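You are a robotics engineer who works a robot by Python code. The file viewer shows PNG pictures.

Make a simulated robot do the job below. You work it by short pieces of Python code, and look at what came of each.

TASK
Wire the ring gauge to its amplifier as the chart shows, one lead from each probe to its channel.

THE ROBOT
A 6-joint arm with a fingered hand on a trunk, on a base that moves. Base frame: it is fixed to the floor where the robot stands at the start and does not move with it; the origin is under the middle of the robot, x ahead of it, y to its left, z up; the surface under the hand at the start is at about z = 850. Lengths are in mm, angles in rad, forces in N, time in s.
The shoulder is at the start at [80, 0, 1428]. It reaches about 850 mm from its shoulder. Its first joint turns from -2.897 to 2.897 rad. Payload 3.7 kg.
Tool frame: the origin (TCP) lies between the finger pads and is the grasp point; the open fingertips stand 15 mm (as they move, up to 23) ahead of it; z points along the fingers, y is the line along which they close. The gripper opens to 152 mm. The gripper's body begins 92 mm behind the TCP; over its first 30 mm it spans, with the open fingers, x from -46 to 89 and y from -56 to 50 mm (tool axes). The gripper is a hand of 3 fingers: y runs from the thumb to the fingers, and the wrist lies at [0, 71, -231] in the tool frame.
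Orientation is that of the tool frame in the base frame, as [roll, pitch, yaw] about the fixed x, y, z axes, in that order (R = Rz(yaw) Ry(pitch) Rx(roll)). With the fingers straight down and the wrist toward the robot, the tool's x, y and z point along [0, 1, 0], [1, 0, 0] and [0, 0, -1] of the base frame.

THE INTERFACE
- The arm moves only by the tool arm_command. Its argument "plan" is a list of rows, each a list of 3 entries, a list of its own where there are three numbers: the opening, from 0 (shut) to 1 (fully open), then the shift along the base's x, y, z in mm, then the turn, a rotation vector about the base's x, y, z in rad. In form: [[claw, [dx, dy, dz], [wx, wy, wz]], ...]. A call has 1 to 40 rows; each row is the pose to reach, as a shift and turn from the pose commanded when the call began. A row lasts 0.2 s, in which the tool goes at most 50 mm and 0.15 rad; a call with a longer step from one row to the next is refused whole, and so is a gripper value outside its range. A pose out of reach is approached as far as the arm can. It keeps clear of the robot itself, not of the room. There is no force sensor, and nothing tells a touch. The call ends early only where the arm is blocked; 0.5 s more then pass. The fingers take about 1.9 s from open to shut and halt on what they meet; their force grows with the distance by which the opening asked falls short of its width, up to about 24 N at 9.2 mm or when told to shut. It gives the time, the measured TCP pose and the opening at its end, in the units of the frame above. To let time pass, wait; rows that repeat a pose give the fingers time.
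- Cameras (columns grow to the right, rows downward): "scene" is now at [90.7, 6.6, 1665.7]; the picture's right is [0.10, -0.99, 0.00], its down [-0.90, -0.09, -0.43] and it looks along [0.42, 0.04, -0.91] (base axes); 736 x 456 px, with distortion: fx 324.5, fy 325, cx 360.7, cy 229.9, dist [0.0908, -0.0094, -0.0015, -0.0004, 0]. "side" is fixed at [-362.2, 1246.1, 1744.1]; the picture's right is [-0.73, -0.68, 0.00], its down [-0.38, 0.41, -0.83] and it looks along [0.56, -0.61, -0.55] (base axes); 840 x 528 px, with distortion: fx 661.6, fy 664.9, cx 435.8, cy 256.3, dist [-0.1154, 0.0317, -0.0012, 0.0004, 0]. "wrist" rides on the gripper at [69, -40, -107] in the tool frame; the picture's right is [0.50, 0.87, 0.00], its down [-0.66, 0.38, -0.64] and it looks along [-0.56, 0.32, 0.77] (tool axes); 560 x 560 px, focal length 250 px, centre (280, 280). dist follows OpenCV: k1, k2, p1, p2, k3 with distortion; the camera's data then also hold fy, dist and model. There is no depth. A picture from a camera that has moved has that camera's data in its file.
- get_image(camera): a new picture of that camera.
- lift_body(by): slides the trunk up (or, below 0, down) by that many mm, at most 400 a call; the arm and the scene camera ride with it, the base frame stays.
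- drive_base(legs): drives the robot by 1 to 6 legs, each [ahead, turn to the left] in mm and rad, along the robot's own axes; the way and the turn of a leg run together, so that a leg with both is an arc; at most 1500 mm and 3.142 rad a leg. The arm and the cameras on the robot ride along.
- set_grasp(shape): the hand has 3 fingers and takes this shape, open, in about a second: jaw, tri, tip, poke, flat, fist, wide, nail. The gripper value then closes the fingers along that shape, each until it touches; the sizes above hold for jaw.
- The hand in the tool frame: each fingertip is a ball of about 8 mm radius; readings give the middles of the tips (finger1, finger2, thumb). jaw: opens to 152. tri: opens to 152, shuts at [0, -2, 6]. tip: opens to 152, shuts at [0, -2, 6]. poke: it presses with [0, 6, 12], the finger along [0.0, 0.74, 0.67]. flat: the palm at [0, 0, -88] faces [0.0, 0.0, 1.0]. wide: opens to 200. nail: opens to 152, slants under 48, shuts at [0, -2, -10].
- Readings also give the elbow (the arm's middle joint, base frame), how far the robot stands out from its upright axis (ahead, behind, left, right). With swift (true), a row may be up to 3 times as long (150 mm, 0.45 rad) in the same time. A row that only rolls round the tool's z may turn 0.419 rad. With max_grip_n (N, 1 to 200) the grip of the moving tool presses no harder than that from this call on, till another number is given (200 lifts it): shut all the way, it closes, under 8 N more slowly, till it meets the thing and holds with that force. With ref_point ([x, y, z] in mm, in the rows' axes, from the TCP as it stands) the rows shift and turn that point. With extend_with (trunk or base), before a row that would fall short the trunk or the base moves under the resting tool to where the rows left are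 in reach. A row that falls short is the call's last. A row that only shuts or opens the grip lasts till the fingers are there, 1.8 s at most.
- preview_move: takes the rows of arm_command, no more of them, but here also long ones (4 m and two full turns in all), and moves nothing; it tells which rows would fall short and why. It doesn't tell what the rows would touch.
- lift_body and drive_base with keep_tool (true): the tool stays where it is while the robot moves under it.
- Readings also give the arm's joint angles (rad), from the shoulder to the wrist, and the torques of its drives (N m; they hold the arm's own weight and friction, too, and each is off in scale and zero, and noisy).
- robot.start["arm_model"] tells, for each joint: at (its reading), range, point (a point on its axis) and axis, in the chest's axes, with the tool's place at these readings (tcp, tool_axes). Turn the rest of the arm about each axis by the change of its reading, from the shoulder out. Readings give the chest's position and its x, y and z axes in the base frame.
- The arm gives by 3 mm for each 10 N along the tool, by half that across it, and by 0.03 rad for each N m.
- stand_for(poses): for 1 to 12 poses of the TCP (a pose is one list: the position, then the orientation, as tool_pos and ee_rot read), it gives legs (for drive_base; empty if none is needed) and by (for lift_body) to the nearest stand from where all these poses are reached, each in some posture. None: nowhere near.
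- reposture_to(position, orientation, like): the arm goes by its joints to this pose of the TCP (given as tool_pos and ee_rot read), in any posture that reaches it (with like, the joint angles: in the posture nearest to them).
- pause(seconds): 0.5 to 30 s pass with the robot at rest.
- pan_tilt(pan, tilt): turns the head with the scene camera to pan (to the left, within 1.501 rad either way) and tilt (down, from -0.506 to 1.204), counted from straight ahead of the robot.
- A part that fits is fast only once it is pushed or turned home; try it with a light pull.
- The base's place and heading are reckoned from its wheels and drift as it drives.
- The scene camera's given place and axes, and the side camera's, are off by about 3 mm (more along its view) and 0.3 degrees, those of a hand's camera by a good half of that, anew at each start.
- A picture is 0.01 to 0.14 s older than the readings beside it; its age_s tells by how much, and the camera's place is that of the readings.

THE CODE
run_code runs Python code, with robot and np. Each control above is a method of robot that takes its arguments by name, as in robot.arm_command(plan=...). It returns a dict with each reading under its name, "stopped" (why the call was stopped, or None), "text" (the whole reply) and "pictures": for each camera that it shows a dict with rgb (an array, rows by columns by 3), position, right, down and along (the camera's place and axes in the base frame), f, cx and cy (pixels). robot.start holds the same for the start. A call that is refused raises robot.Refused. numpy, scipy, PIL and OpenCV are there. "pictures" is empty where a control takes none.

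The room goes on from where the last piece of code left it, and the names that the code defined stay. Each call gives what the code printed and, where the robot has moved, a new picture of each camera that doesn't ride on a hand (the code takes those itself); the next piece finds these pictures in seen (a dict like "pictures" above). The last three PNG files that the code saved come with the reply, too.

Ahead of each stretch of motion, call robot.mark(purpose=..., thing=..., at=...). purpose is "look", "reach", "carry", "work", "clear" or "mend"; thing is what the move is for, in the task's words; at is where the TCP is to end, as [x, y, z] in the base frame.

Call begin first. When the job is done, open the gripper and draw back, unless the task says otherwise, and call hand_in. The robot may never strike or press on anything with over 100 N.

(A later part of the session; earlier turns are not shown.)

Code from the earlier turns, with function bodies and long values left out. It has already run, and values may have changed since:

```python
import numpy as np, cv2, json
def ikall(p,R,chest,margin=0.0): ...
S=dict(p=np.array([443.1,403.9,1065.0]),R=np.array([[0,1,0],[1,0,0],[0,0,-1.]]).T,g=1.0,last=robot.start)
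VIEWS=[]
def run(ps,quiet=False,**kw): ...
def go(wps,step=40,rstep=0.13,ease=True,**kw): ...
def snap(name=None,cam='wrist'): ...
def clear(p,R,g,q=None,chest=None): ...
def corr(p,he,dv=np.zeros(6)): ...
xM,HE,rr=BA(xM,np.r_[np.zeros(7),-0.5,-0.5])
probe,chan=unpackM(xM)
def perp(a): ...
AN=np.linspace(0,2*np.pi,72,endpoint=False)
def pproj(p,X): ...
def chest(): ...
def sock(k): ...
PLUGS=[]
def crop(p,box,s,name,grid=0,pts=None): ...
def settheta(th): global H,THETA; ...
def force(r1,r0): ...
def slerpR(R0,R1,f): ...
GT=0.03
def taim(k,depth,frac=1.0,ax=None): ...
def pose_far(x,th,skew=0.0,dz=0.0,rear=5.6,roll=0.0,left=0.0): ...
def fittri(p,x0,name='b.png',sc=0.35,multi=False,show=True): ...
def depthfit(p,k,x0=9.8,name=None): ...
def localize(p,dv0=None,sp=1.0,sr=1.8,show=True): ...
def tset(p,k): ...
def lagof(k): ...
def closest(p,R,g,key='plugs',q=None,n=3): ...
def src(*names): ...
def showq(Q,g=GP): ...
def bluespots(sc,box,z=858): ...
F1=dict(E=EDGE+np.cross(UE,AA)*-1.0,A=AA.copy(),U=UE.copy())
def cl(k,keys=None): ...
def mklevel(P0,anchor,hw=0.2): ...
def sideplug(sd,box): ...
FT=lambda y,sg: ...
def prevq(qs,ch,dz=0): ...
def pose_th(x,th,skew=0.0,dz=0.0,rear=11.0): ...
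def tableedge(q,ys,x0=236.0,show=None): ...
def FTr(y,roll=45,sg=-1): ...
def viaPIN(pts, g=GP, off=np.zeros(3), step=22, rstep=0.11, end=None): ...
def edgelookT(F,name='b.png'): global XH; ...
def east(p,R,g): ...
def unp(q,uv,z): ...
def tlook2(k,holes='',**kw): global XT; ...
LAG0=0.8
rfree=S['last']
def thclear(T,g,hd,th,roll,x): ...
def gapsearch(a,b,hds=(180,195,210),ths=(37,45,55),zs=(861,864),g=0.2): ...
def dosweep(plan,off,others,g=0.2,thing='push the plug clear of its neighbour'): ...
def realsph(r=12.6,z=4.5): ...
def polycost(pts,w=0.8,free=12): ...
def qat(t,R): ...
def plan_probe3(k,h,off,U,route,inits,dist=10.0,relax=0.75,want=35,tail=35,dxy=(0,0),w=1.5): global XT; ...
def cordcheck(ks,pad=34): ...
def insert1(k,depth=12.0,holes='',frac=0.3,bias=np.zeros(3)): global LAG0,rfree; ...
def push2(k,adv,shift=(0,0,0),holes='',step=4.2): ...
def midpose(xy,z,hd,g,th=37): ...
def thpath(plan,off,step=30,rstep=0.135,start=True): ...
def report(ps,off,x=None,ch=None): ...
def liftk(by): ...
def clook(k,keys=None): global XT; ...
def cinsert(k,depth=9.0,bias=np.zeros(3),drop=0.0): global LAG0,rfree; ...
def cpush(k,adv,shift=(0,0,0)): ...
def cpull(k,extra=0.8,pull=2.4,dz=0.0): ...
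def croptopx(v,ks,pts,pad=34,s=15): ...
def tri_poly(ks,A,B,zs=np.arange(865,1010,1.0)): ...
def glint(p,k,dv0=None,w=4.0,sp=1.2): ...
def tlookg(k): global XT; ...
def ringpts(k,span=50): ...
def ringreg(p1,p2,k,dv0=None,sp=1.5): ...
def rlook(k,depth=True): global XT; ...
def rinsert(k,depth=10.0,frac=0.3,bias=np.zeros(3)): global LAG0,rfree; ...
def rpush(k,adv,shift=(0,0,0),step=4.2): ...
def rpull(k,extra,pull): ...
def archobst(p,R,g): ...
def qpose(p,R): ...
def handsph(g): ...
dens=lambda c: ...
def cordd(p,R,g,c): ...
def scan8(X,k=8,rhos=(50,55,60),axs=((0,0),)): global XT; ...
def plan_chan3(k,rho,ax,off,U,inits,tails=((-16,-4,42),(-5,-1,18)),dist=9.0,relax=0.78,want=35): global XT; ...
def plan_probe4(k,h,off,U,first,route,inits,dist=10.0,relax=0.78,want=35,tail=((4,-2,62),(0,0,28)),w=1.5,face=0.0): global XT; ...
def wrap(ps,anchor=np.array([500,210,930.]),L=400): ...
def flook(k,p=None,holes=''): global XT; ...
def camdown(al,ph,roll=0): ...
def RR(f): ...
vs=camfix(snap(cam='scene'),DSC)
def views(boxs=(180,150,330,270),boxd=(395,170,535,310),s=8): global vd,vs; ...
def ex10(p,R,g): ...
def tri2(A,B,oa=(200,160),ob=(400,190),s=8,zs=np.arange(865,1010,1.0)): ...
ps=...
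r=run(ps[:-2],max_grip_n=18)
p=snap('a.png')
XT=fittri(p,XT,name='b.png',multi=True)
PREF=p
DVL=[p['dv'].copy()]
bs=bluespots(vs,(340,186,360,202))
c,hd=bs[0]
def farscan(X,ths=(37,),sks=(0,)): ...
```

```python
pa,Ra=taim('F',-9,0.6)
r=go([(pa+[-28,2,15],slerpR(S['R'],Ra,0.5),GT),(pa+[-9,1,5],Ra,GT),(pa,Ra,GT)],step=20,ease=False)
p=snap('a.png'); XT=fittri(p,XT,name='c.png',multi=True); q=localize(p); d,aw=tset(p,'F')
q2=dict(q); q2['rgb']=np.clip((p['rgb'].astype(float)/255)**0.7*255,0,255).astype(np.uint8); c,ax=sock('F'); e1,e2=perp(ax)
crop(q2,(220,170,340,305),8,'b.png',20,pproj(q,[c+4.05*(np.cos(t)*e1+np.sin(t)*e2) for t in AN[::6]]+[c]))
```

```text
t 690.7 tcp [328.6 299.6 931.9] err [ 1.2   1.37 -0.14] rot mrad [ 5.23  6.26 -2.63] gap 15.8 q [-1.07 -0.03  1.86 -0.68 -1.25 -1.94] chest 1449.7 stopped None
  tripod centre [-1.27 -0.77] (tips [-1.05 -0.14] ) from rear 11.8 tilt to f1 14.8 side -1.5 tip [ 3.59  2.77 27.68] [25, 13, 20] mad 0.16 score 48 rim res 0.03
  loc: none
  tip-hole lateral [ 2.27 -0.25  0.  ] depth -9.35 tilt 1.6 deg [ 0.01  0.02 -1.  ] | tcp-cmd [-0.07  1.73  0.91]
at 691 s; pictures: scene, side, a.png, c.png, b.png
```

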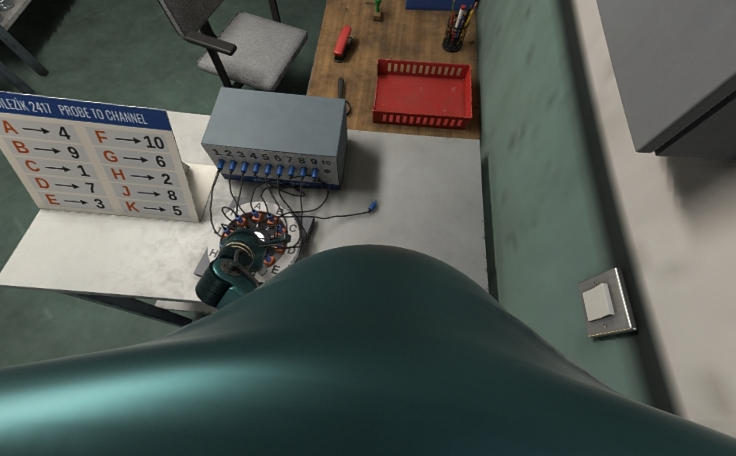

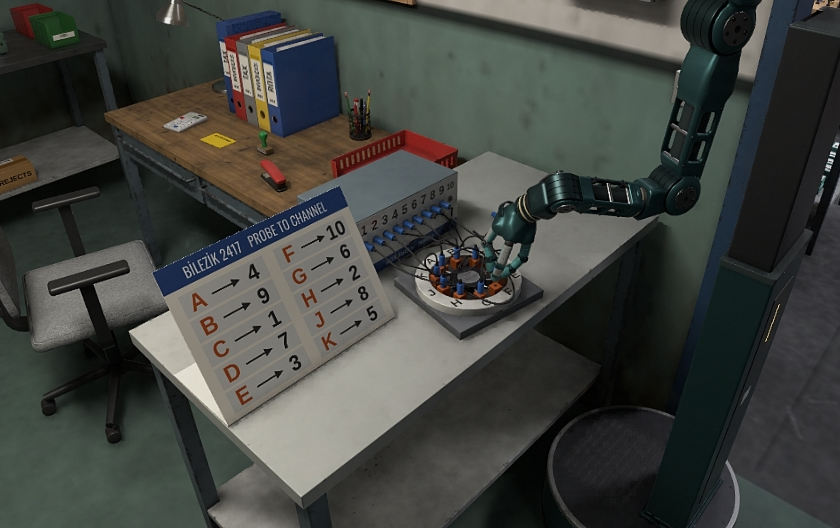

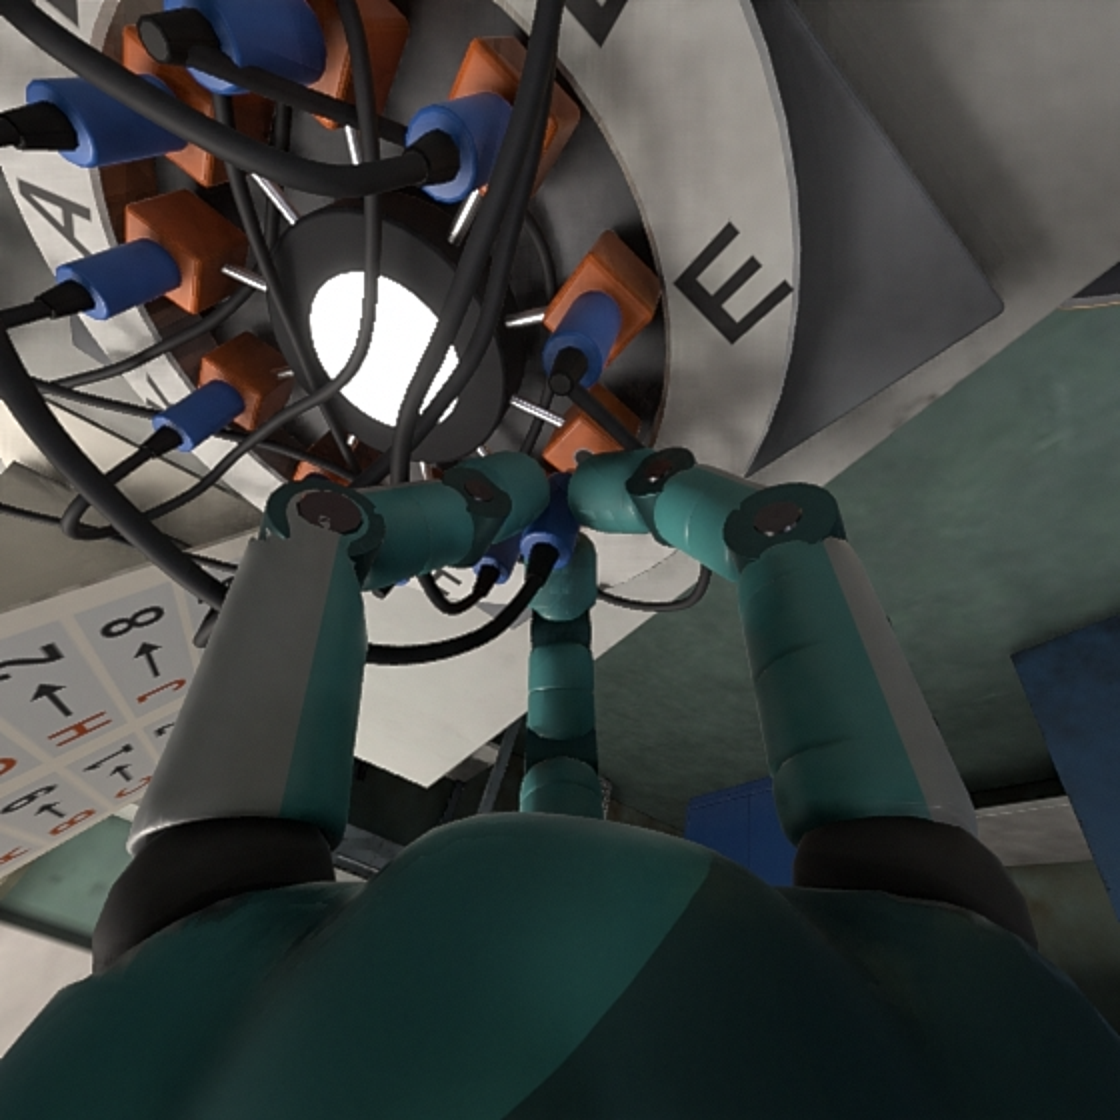

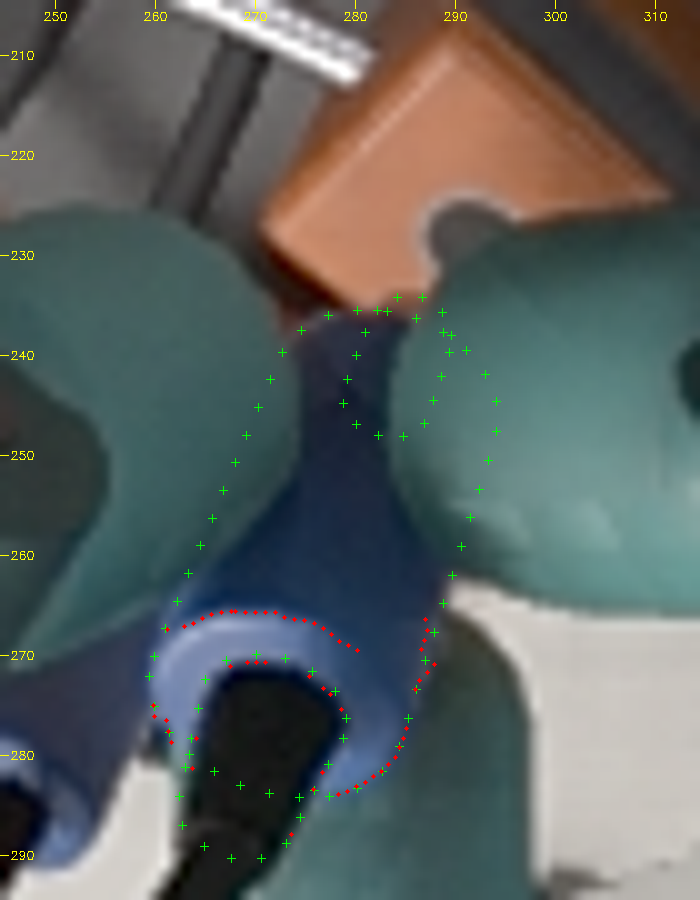

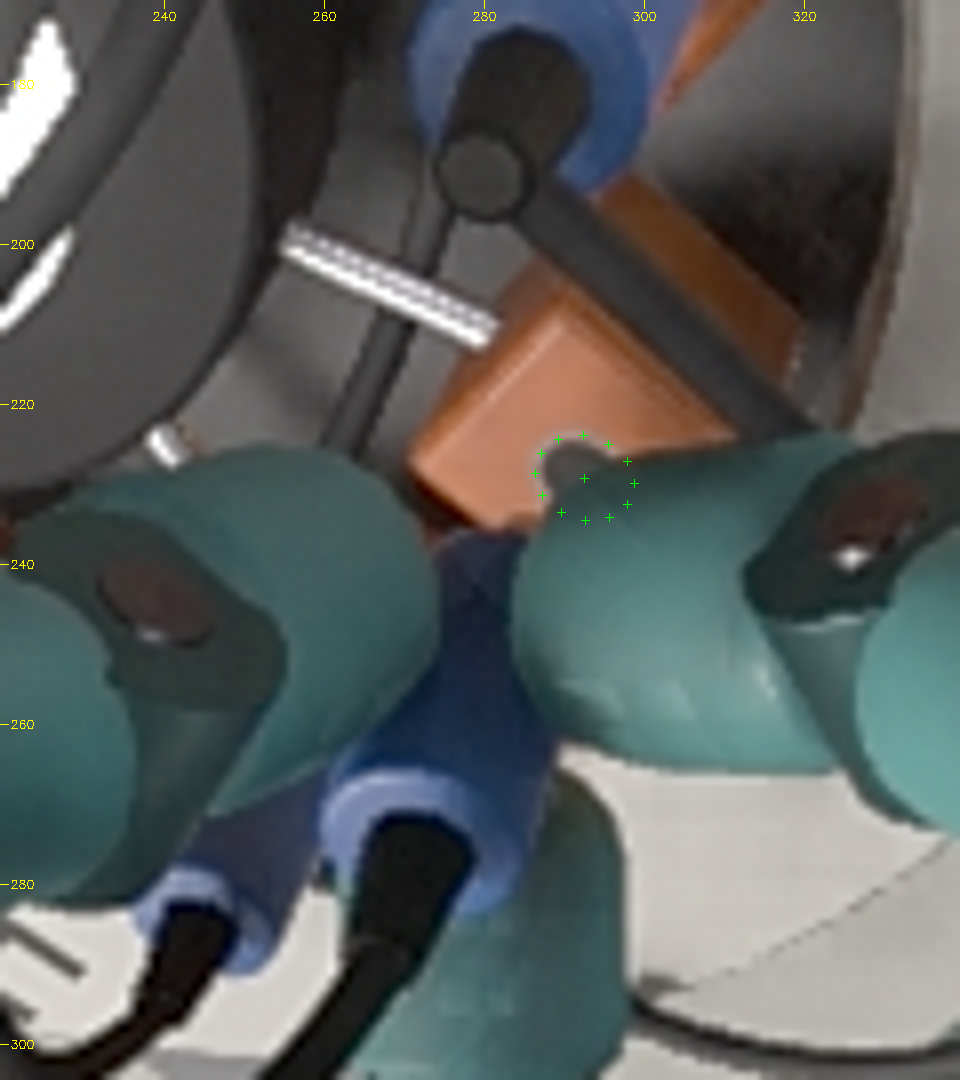

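```python
p['ob']=[]; ringreg(PREF,p,'F',dv0=DVL[0]); d,aw=tset(p,'F')
q=corr(p,HE,p['dv']); q2=dict(q); q2['rgb']=np.clip((p['rgb'].astype(float)/255)**0.7*255,0,255).astype(np.uint8)
crop(q2,(265,200,320,250),18,'b.png',10,pproj(q,[c+4.05*(np.cos(t)*e1+np.sin(t)*e2) for t in AN[::3]]+[c]))
q=corr(PREF,HE,PREF['dv']); u=pproj(q,[c])[0].astype(int)
crop(q,(u[0]-27,u[1]-25,u[0]+28,u[1]+25),18,'a.png',10,pproj(q,[c+4.05*(np.cos(t)*e1+np.sin(t)*e2) for t in AN[::3]]+[c]))
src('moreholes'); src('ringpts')
```

```text
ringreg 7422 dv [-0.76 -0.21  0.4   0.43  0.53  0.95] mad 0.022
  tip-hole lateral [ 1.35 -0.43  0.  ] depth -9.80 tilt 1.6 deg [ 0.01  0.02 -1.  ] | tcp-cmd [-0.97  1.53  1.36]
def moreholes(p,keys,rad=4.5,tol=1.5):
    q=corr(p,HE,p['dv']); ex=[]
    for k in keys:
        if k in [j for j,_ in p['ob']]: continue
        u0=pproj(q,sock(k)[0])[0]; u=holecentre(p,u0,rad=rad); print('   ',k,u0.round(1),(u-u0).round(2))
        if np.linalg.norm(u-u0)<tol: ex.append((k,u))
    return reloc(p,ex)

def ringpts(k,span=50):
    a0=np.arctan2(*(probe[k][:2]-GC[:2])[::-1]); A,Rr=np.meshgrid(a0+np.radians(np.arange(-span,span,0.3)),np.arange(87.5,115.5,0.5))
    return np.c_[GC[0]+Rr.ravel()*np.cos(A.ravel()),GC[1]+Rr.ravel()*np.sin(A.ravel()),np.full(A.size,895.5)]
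at 691 s; pictures: b.png, a.png
```

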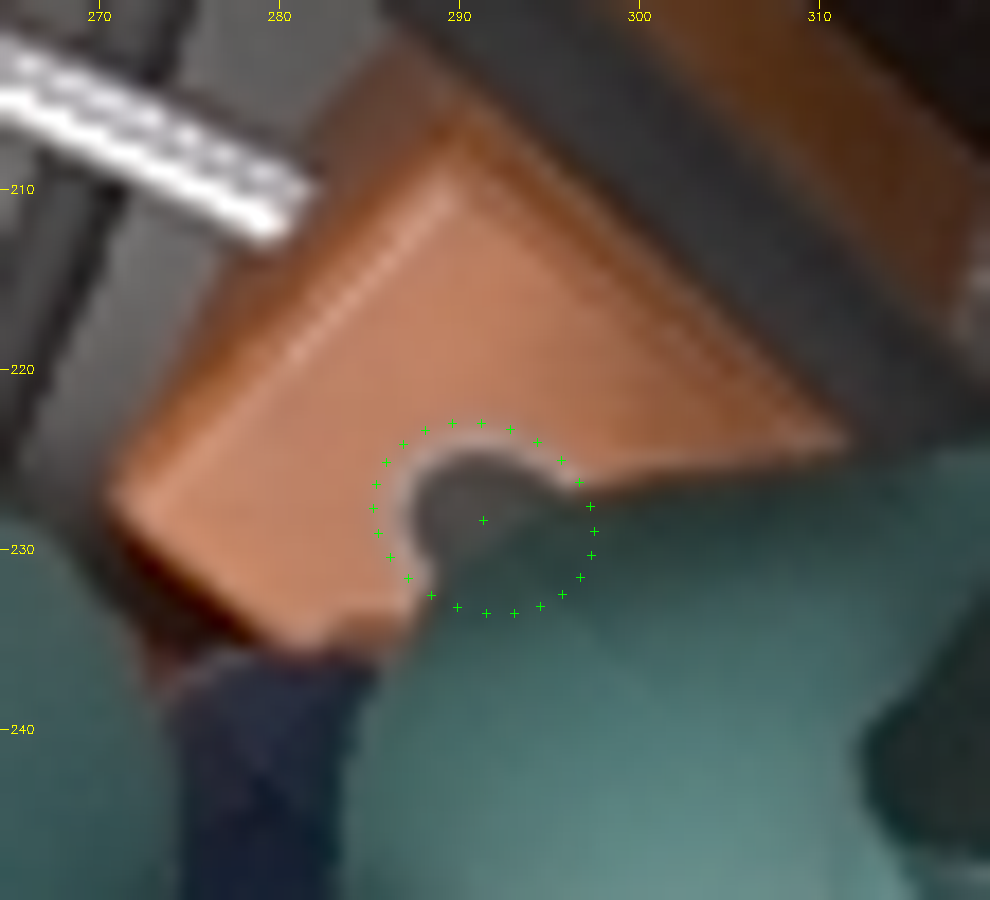

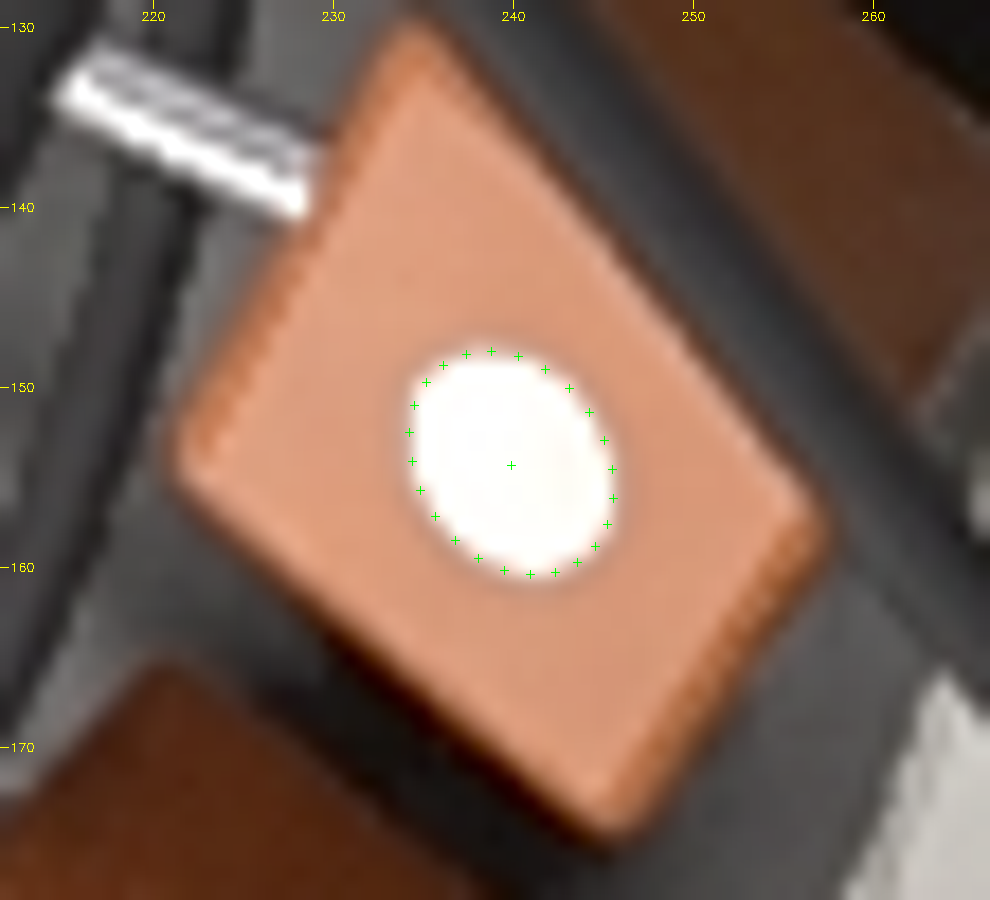

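```python
PREF=p; DVL=[p['dv'].copy()]
pa,Ra=taim('F',-3,0.6); r=go([(pa,Ra,GT)],step=8,ease=False)
d,aw=rlook('F',depth=False)
```

```text
t 692.0 tcp [326.6 299.8 925. ] err [ 0.33  0.73 -0.3 ] rot mrad [-1.89  0.28 -4.26] gap 15.8 q [-1.07 -0.02  1.83 -0.69 -1.25 -1.93] chest 1449.7 stopped None
  ringreg 7618 dv [-0.69 -0.53  0.17  0.6   0.64  0.53] mad 0.014
  tripod centre [-1.28 -0.6 ] (tips [-1.05 -0.14] ) from rear 11.6 tilt to f1 15.4 side -1.3 tip [ 3.91  3.01 27.85] [25, 9, 20] mad 0.14 score 46 rim res 0.00
  tip-hole lateral [-0.43 -0.97  0.  ] depth -2.49 tilt 0.4 deg [ 0.   -0.01 -1.  ] | tcp-cmd [-1.21  0.95  1.13]
at 692 s; pictures: scene, side, b.png
```

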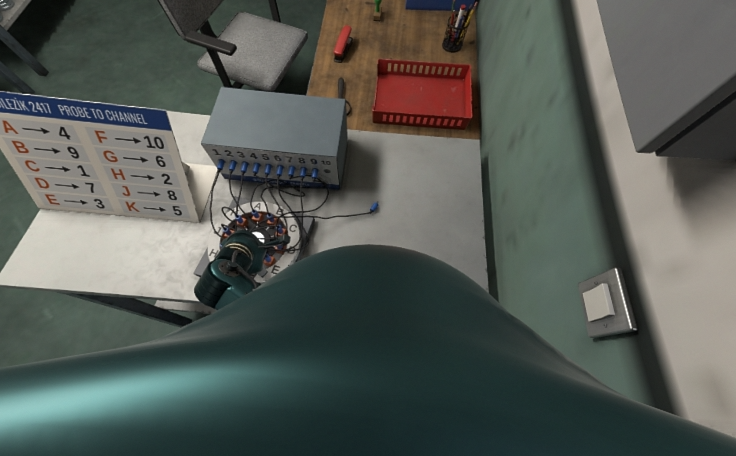

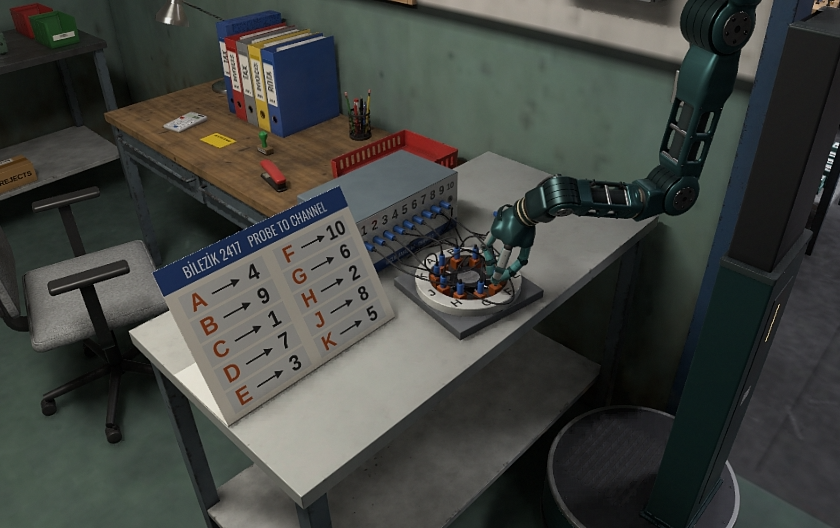

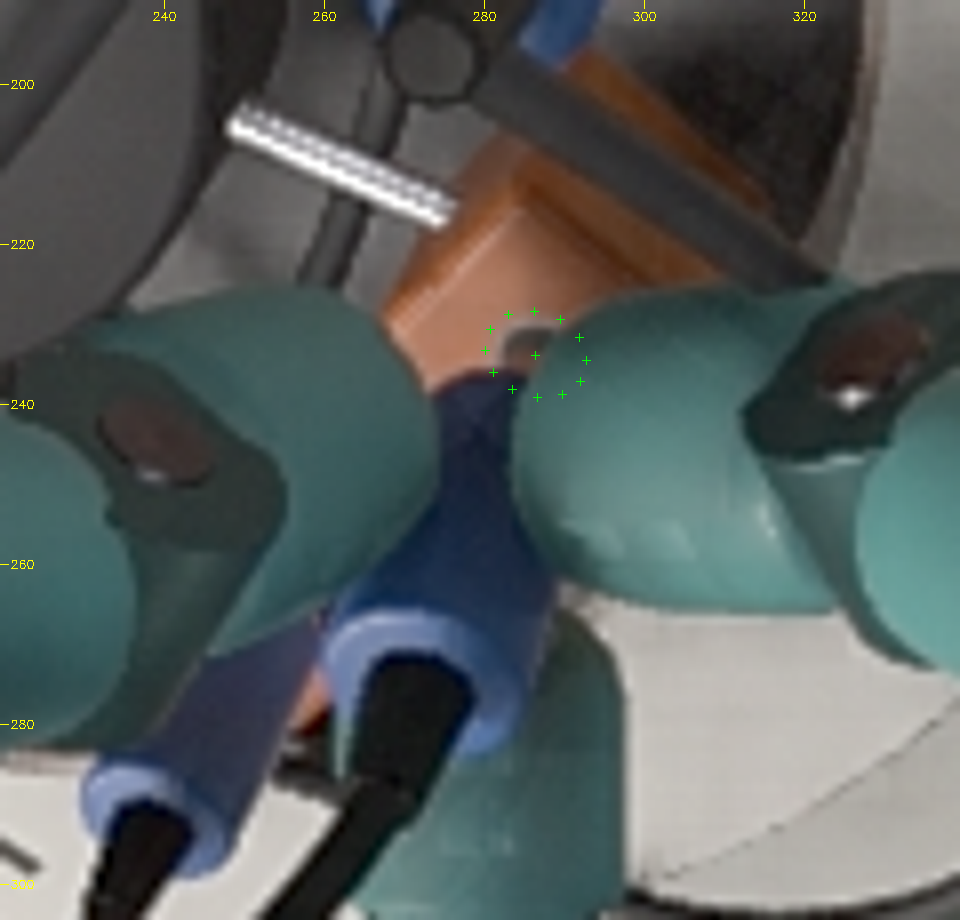

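```python
d,aw=rinsert('F',10,bias=np.array([0.15,0,0]))
```

```text
t 693.1 tcp [326.8 300.1 916.7] err [-0.08  0.11  3.89] rot mrad [ 2.25 -2.99 -3.69] gap 16.0 q [-1.07 -0.02  1.8  -0.7  -1.22 -1.91] chest 1451.3 stopped None
  force [  4.02   0.9  -10.47] lag 4.2
  ringreg 7180 dv [-0.75  0.04  0.79  0.79  0.65  0.68] mad 0.018
  tripod centre [-1.2  -0.52] (tips [-1.05 -0.14] ) from rear 12.7 tilt to f1 17.6 side -4.9 tip [ 3.74  4.56 26.45] [26, 20, 16] mad 0.13 score 53 rim res 0.02
  tip-hole lateral [-1.43 -0.42  0.  ] depth 4.66 tilt 3.9 deg [-0.07 -0.   -1.  ] | tcp-cmd [-1.12  0.52  5.32]
  socket F depth 4.74 tilt [-1.87  0.82] off [-0.05  0.05] [37, 18, 16] mad 0.18
  tips over face [np.float64(15.1), np.float64(19.3), np.float64(20.9)]
at 693 s; pictures: scene, side, b.png
```

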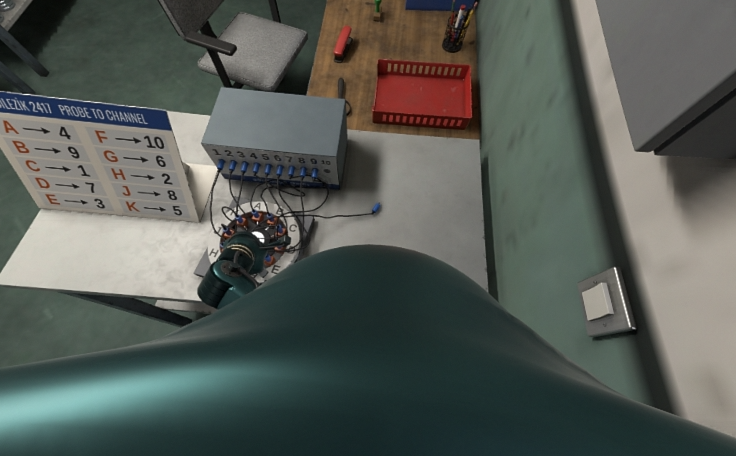

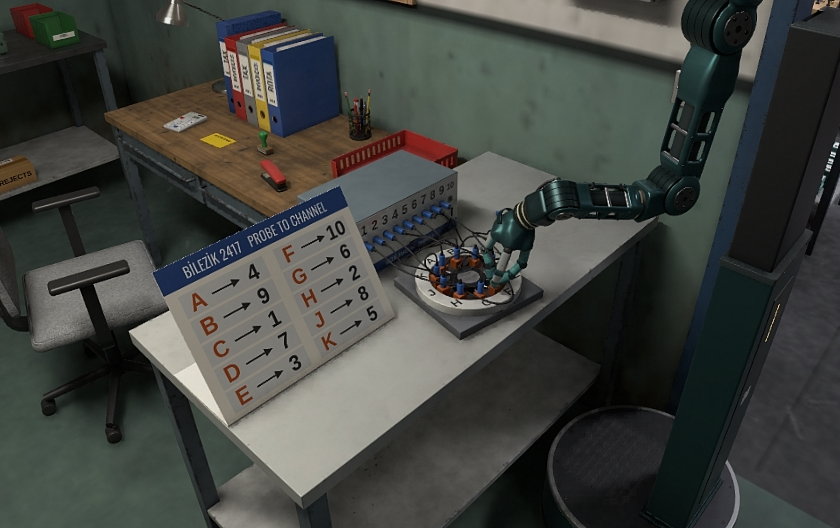

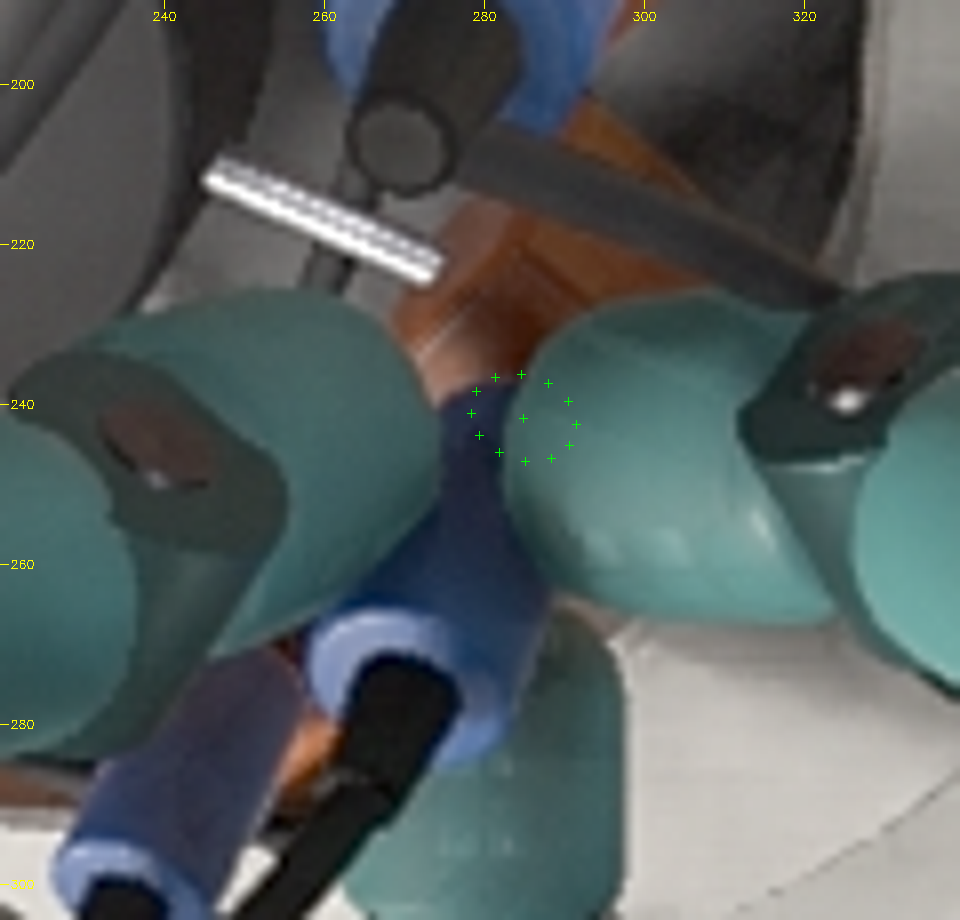

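```python
r=go([(S['p']+np.array([-0.4,0,-7.0]),S['R'],GT)],step=3.6,ease=False); print('  force',force(r,rfree),'lag %.1f'%(lagof('F')-LAG0)); d,aw=rlook('F')
```

```text
t 693.9 tcp [327.4 300.9 910.9] err [0.92 0.91 5.09] rot mrad [ 5.25 -3.01 -3.7 ] gap 16.3 q [-1.07 -0.02  1.77 -0.7  -1.2  -1.89] chest 1451.2 stopped None
  force [  3.41   1.79 -14.09] lag 5.4
  ringreg 6706 dv [-1.39  0.6   1.29  0.79  0.61  1.08] mad 0.018
  tripod centre [-1.97 -0.7 ] (tips [-1.91 -0.63] ) from rear 12.8 tilt to f1 15.2 side -4.0 tip [ 2.35  3.62 26.66] [30, 25, 17] mad 0.12 score 62 rim res 0.04
  tip-hole lateral [-0.96  1.28  0.  ] depth 9.44 tilt 2.3 deg [-0.03  0.03 -1.  ] | tcp-cmd [-1.32  0.83  7.28]
  socket F depth 9.02 tilt [-0.49  0.53] off [-0.02  0.  ] [32, 23, 18] mad 0.12
  tips over face [np.float64(11.5), np.float64(14.3), np.float64(15.9)]
at 694 s; pictures: scene, side, b.png
```

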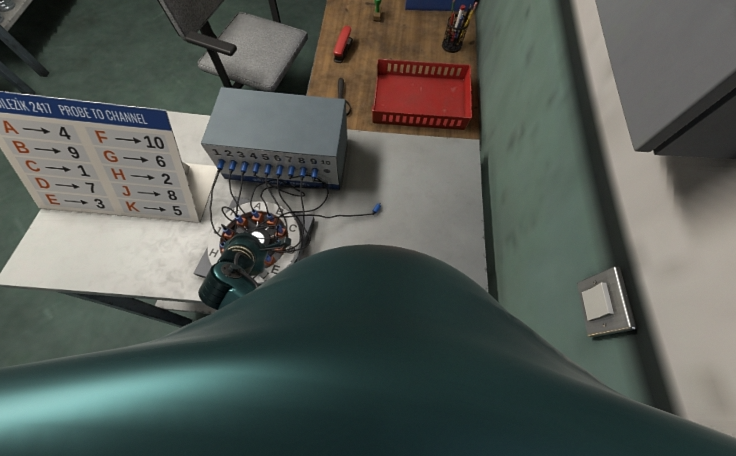

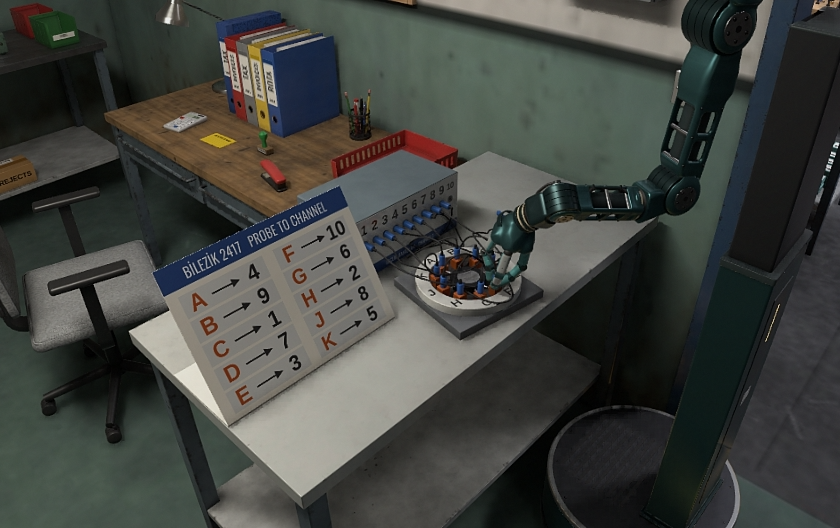

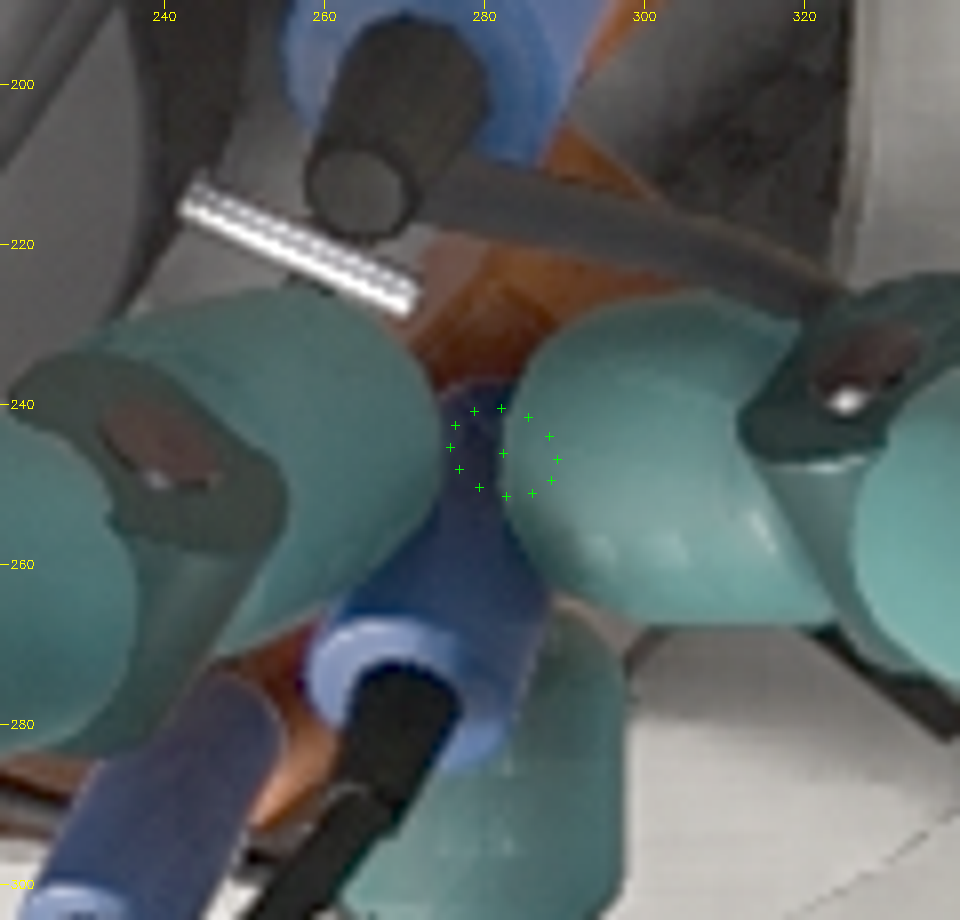

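```python
d,aw=rpull('F',1.4,2.0)
```

```text
t 695.0 tcp [326.7 301.2 912.8] err [ 0.22  1.21 -0.4 ] rot mrad [-1.71  1.94 -3.63] gap 16.1 q [-1.07 -0.02  1.78 -0.7  -1.22 -1.9 ] chest 1450.5 stopped None
  force [ 1.35 -1.78  1.84] lag -0.1
  ringreg 6767 dv [-1.18 -0.55  1.13  0.58  0.61  0.62] mad 0.017
  tripod centre [-1.3  -0.74] (tips [-1.11 -0.17] ) from rear 12.6 tilt to f1 15.8 side -3.2 tip [ 3.4   3.45 26.76] [29, 30, 16] mad 0.20 score 63 rim res 0.07
  tip-hole lateral [-0.91  0.01  0.  ] depth 9.01 tilt 1.6 deg [-0.03  0.   -1.  ] | tcp-cmd [-1.34  0.76  0.64]
  socket F depth 9.02 tilt [-0.15  0.43] off [-0.03 -0.  ] [28, 27, 16] mad 0.18
  tips over face [np.float64(11.6), np.float64(14.9), np.float64(16.6)]
at 695 s; pictures: scene, side, b.png
```

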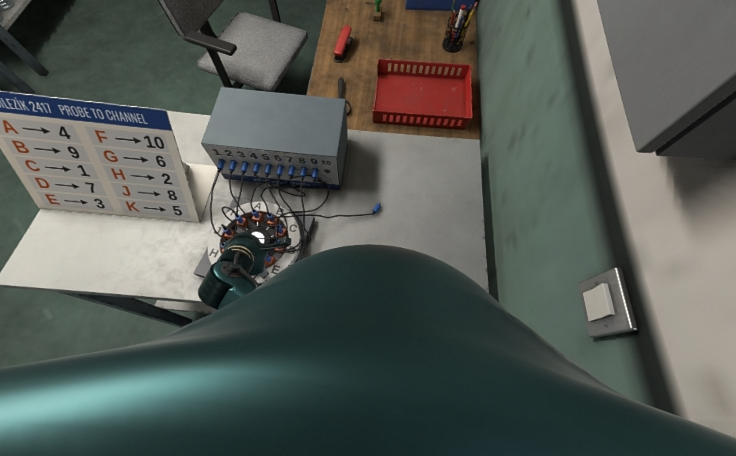

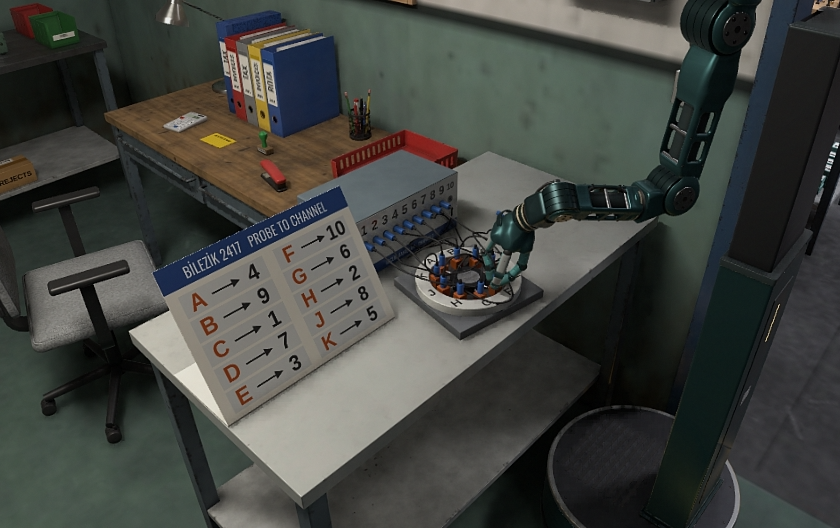

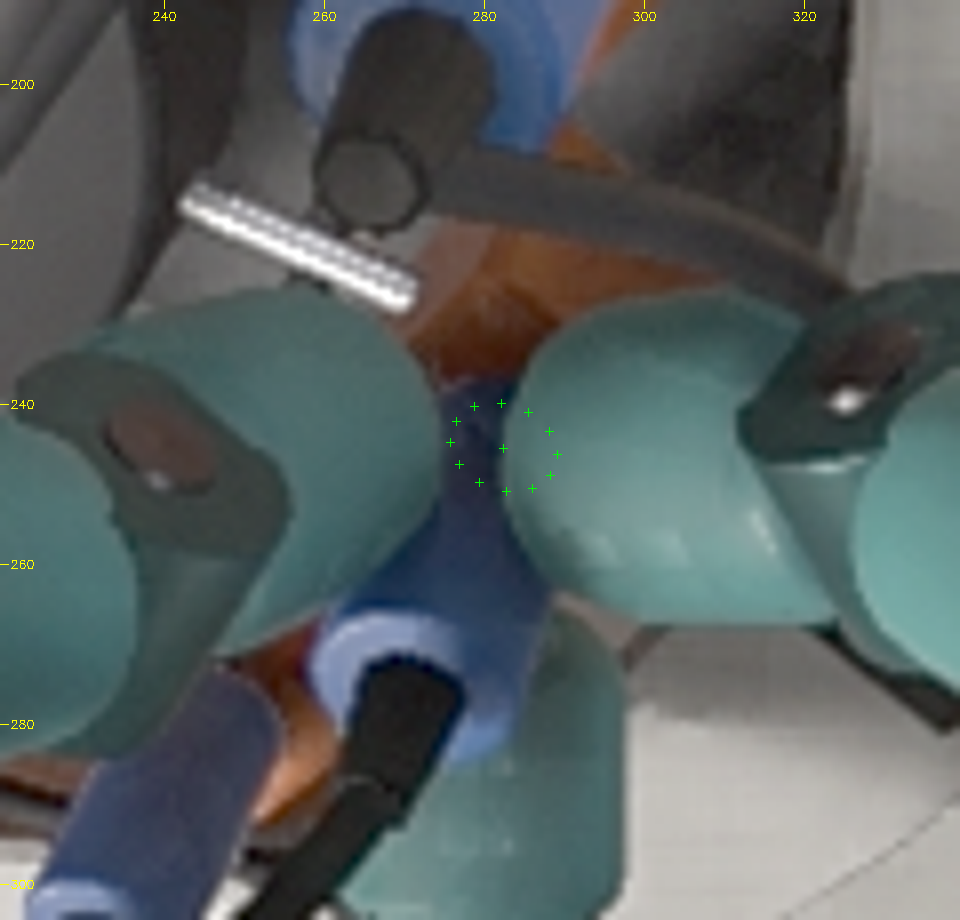

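```python
for v in (VIEWS[-1],VIEWS[-2],PREF):
    for k in ('E','D','G'):
        try: depthfit(v,k,x0=9.5)
        except Exception as e: print(k,e)
    print()
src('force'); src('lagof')
```

```text
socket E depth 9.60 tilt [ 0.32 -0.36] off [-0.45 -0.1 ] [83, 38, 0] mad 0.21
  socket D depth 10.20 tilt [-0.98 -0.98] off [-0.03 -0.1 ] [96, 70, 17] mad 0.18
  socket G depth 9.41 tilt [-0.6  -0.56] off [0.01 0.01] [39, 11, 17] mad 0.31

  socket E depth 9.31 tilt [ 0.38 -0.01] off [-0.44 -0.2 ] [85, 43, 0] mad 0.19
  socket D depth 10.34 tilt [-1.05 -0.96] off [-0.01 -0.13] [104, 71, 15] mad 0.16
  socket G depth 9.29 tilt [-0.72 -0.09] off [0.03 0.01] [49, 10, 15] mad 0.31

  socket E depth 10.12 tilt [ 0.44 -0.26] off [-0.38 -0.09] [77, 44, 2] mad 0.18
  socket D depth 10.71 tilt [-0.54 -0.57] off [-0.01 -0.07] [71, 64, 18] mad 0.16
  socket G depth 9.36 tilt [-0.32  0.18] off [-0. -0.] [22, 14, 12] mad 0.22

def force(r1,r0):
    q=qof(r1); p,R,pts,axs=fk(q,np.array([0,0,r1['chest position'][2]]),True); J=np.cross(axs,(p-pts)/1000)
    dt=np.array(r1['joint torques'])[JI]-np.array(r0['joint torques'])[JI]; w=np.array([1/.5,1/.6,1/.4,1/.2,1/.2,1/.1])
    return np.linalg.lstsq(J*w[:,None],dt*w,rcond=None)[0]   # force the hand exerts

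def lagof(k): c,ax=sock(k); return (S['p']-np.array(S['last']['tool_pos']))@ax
at 695 s; pictures: none, as the robot has not moved
```

```python
views(boxs=(260,150,390,280),boxd=(420,170,560,310),s=8)
bs=bluespots(vs,(366,198,390,220)); c,hd=bs[0]
XF=np.r_[c,np.radians(hd)]
if 'F' not in PLUGS: PLUGS.append('F') if isinstance(PLUGS,list) else PLUGS.add('F')
for h_ in (hd,hd-10,hd-20): farscan(np.r_[c,np.radians(h_)])
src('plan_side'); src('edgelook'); print(F1)
```

```text
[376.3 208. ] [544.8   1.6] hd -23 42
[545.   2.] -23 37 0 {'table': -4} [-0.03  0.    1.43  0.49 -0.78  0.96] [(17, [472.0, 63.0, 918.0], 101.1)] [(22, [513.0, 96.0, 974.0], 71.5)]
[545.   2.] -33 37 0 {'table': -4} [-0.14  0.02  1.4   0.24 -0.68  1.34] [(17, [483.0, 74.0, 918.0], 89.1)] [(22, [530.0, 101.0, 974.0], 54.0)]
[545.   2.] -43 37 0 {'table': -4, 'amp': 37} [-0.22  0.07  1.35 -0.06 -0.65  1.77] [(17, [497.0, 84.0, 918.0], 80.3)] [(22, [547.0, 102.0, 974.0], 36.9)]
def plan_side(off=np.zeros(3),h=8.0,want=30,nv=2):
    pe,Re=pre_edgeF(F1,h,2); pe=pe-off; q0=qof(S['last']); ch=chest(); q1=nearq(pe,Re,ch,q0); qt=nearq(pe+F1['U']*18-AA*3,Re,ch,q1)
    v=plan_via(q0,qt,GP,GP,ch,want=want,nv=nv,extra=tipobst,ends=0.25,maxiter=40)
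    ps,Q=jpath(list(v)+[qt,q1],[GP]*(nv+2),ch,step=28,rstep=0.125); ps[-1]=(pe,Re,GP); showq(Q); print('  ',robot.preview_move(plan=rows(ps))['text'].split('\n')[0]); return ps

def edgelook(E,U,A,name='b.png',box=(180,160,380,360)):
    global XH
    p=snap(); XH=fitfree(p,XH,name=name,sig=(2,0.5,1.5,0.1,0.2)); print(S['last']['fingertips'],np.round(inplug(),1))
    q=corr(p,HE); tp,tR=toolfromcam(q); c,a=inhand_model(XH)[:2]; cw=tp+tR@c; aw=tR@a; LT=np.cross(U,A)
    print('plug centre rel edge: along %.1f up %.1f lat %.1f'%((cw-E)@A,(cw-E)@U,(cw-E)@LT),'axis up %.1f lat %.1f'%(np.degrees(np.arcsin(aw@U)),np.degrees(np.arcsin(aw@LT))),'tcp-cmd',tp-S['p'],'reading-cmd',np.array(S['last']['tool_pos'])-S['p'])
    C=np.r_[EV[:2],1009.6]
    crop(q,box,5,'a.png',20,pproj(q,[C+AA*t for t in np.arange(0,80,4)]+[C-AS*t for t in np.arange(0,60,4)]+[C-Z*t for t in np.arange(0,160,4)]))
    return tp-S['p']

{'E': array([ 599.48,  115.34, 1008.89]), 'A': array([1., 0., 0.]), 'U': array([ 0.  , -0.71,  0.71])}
at 695 s; pictures: a.png, b.png
```

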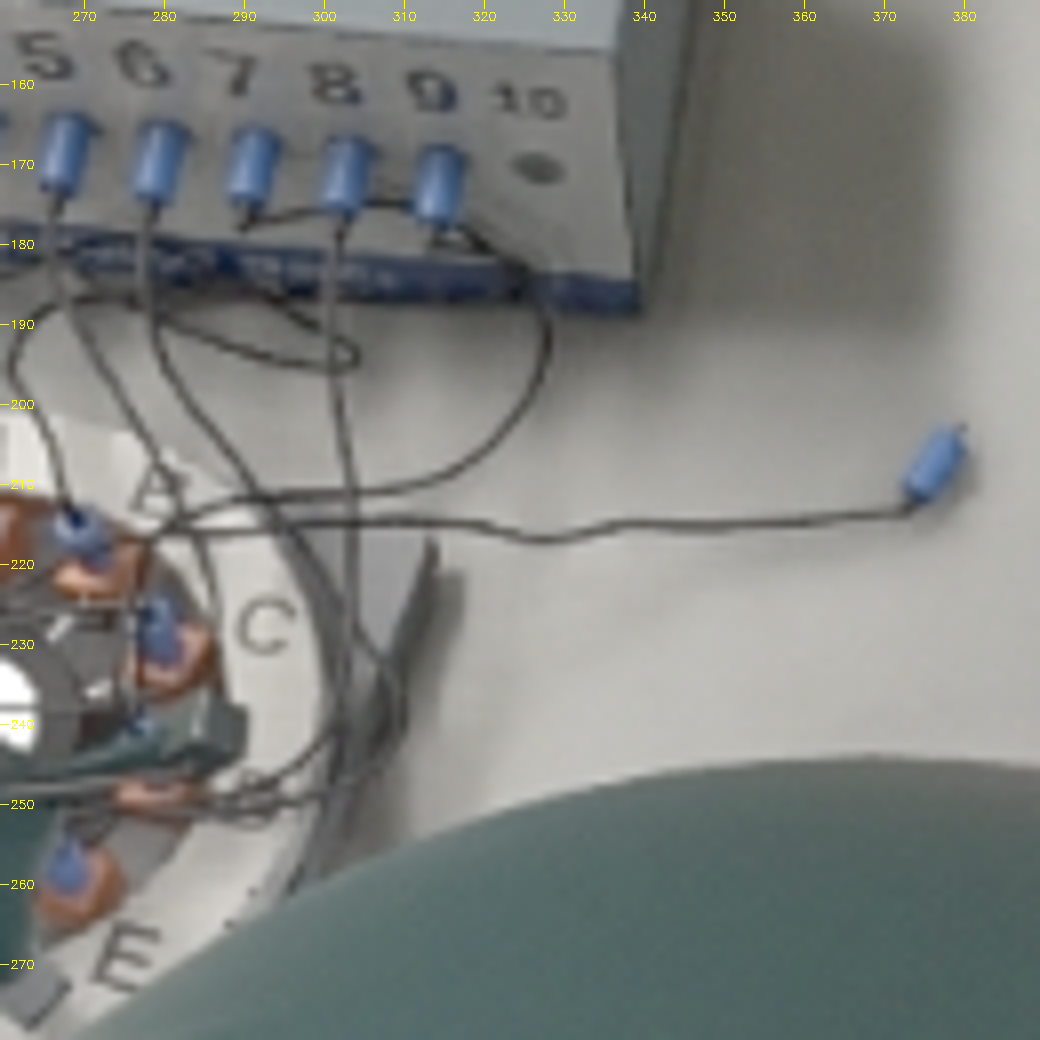

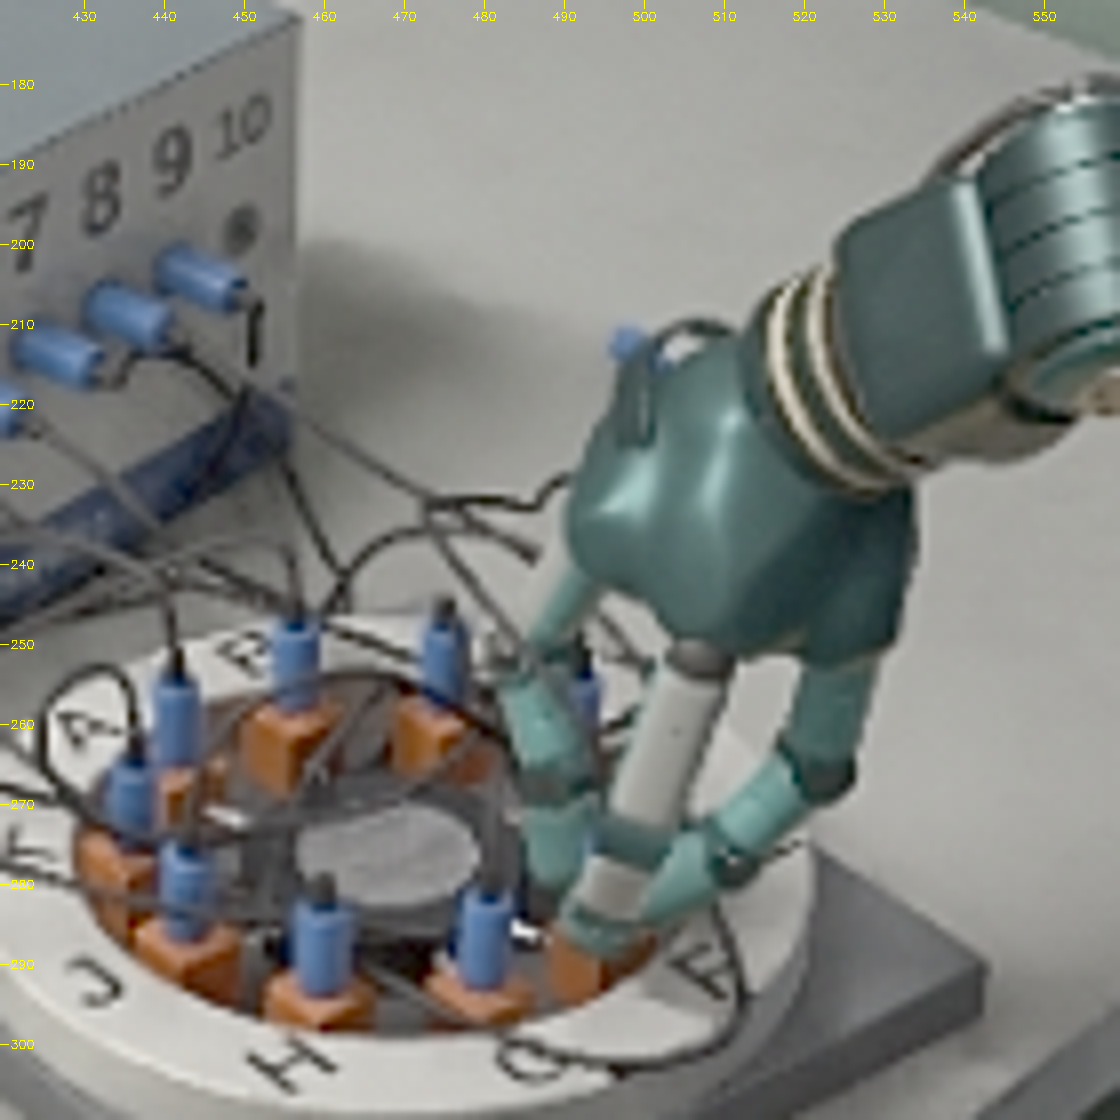

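```python
p0,R0=S['p'].copy(),S['R'].copy()
ps=[(p0+[0,0,0.3],R0,0.11),(p0+[0,0,3],R0,0.17),(p0+[0,0,12],R0,0.2),(p0+[-1,-1,28],R0,0.2),(p0+[-3,-3,48],R0,0.2)]
print([round(clear(p_,R_,g_)['plugs'],1) for p_,R_,g_ in ps])
robot.mark(purpose='clear',thing='plug in probe F',at=ps[-1][0].tolist())
r=run(ps,max_grip_n=8)
p=snap('a.png'); p['ob']=[]; ringreg(PREF,p,'F',dv0=DVL[0])
for k in 'FEGD':
    try: depthfit(p,k,x0=9.4)
    except Exception as e: print(k,e)
q=corr(p,HE,p['dv']); q2=dict(q); q2['rgb']=np.clip((p['rgb'].astype(float)/255)**0.7*255,0,255).astype(np.uint8); u=pproj(q,[probe['F']])[0].astype(int)
crop(q2,(u[0]-70,u[1]-60,u[0]+50,u[1]+70),8,'b.png',20)
```

```text
[np.float64(-0.5), np.float64(4.1), np.float64(6.4), np.float64(11.1), np.float64(22.8)]
t 696.7 tcp [324.3 298.2 959. ] err [ 0.82  1.21 -2.2 ] rot mrad [-1.72 -0.02 -5.05] gap 34.0 q [-1.07 -0.01  1.95 -0.67 -1.36 -2.02] chest 1450.0 stopped None
  ringreg 7688 dv [-1.38 -0.82  0.8   0.52  0.79  0.35] mad 0.024
  socket F depth 10.02 tilt [-0.29 -0.1 ] off [-0.1  -0.03] [59, 17, 12] mad 0.21
  socket E depth 10.86 tilt [ 0.77 -0.09] off [-0.18  0.02] [53, 40, 1] mad 0.15
  socket G depth 9.97 tilt [-0.75  0.84] off [-0.04  0.  ] [32, 6, 10] mad 0.20
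  socket D depth 10.82 tilt [-0.25 -0.36] off [-0.05  0.05] [24, 39, 10] mad 0.10
at 697 s; pictures: scene, side, a.png, b.png
```

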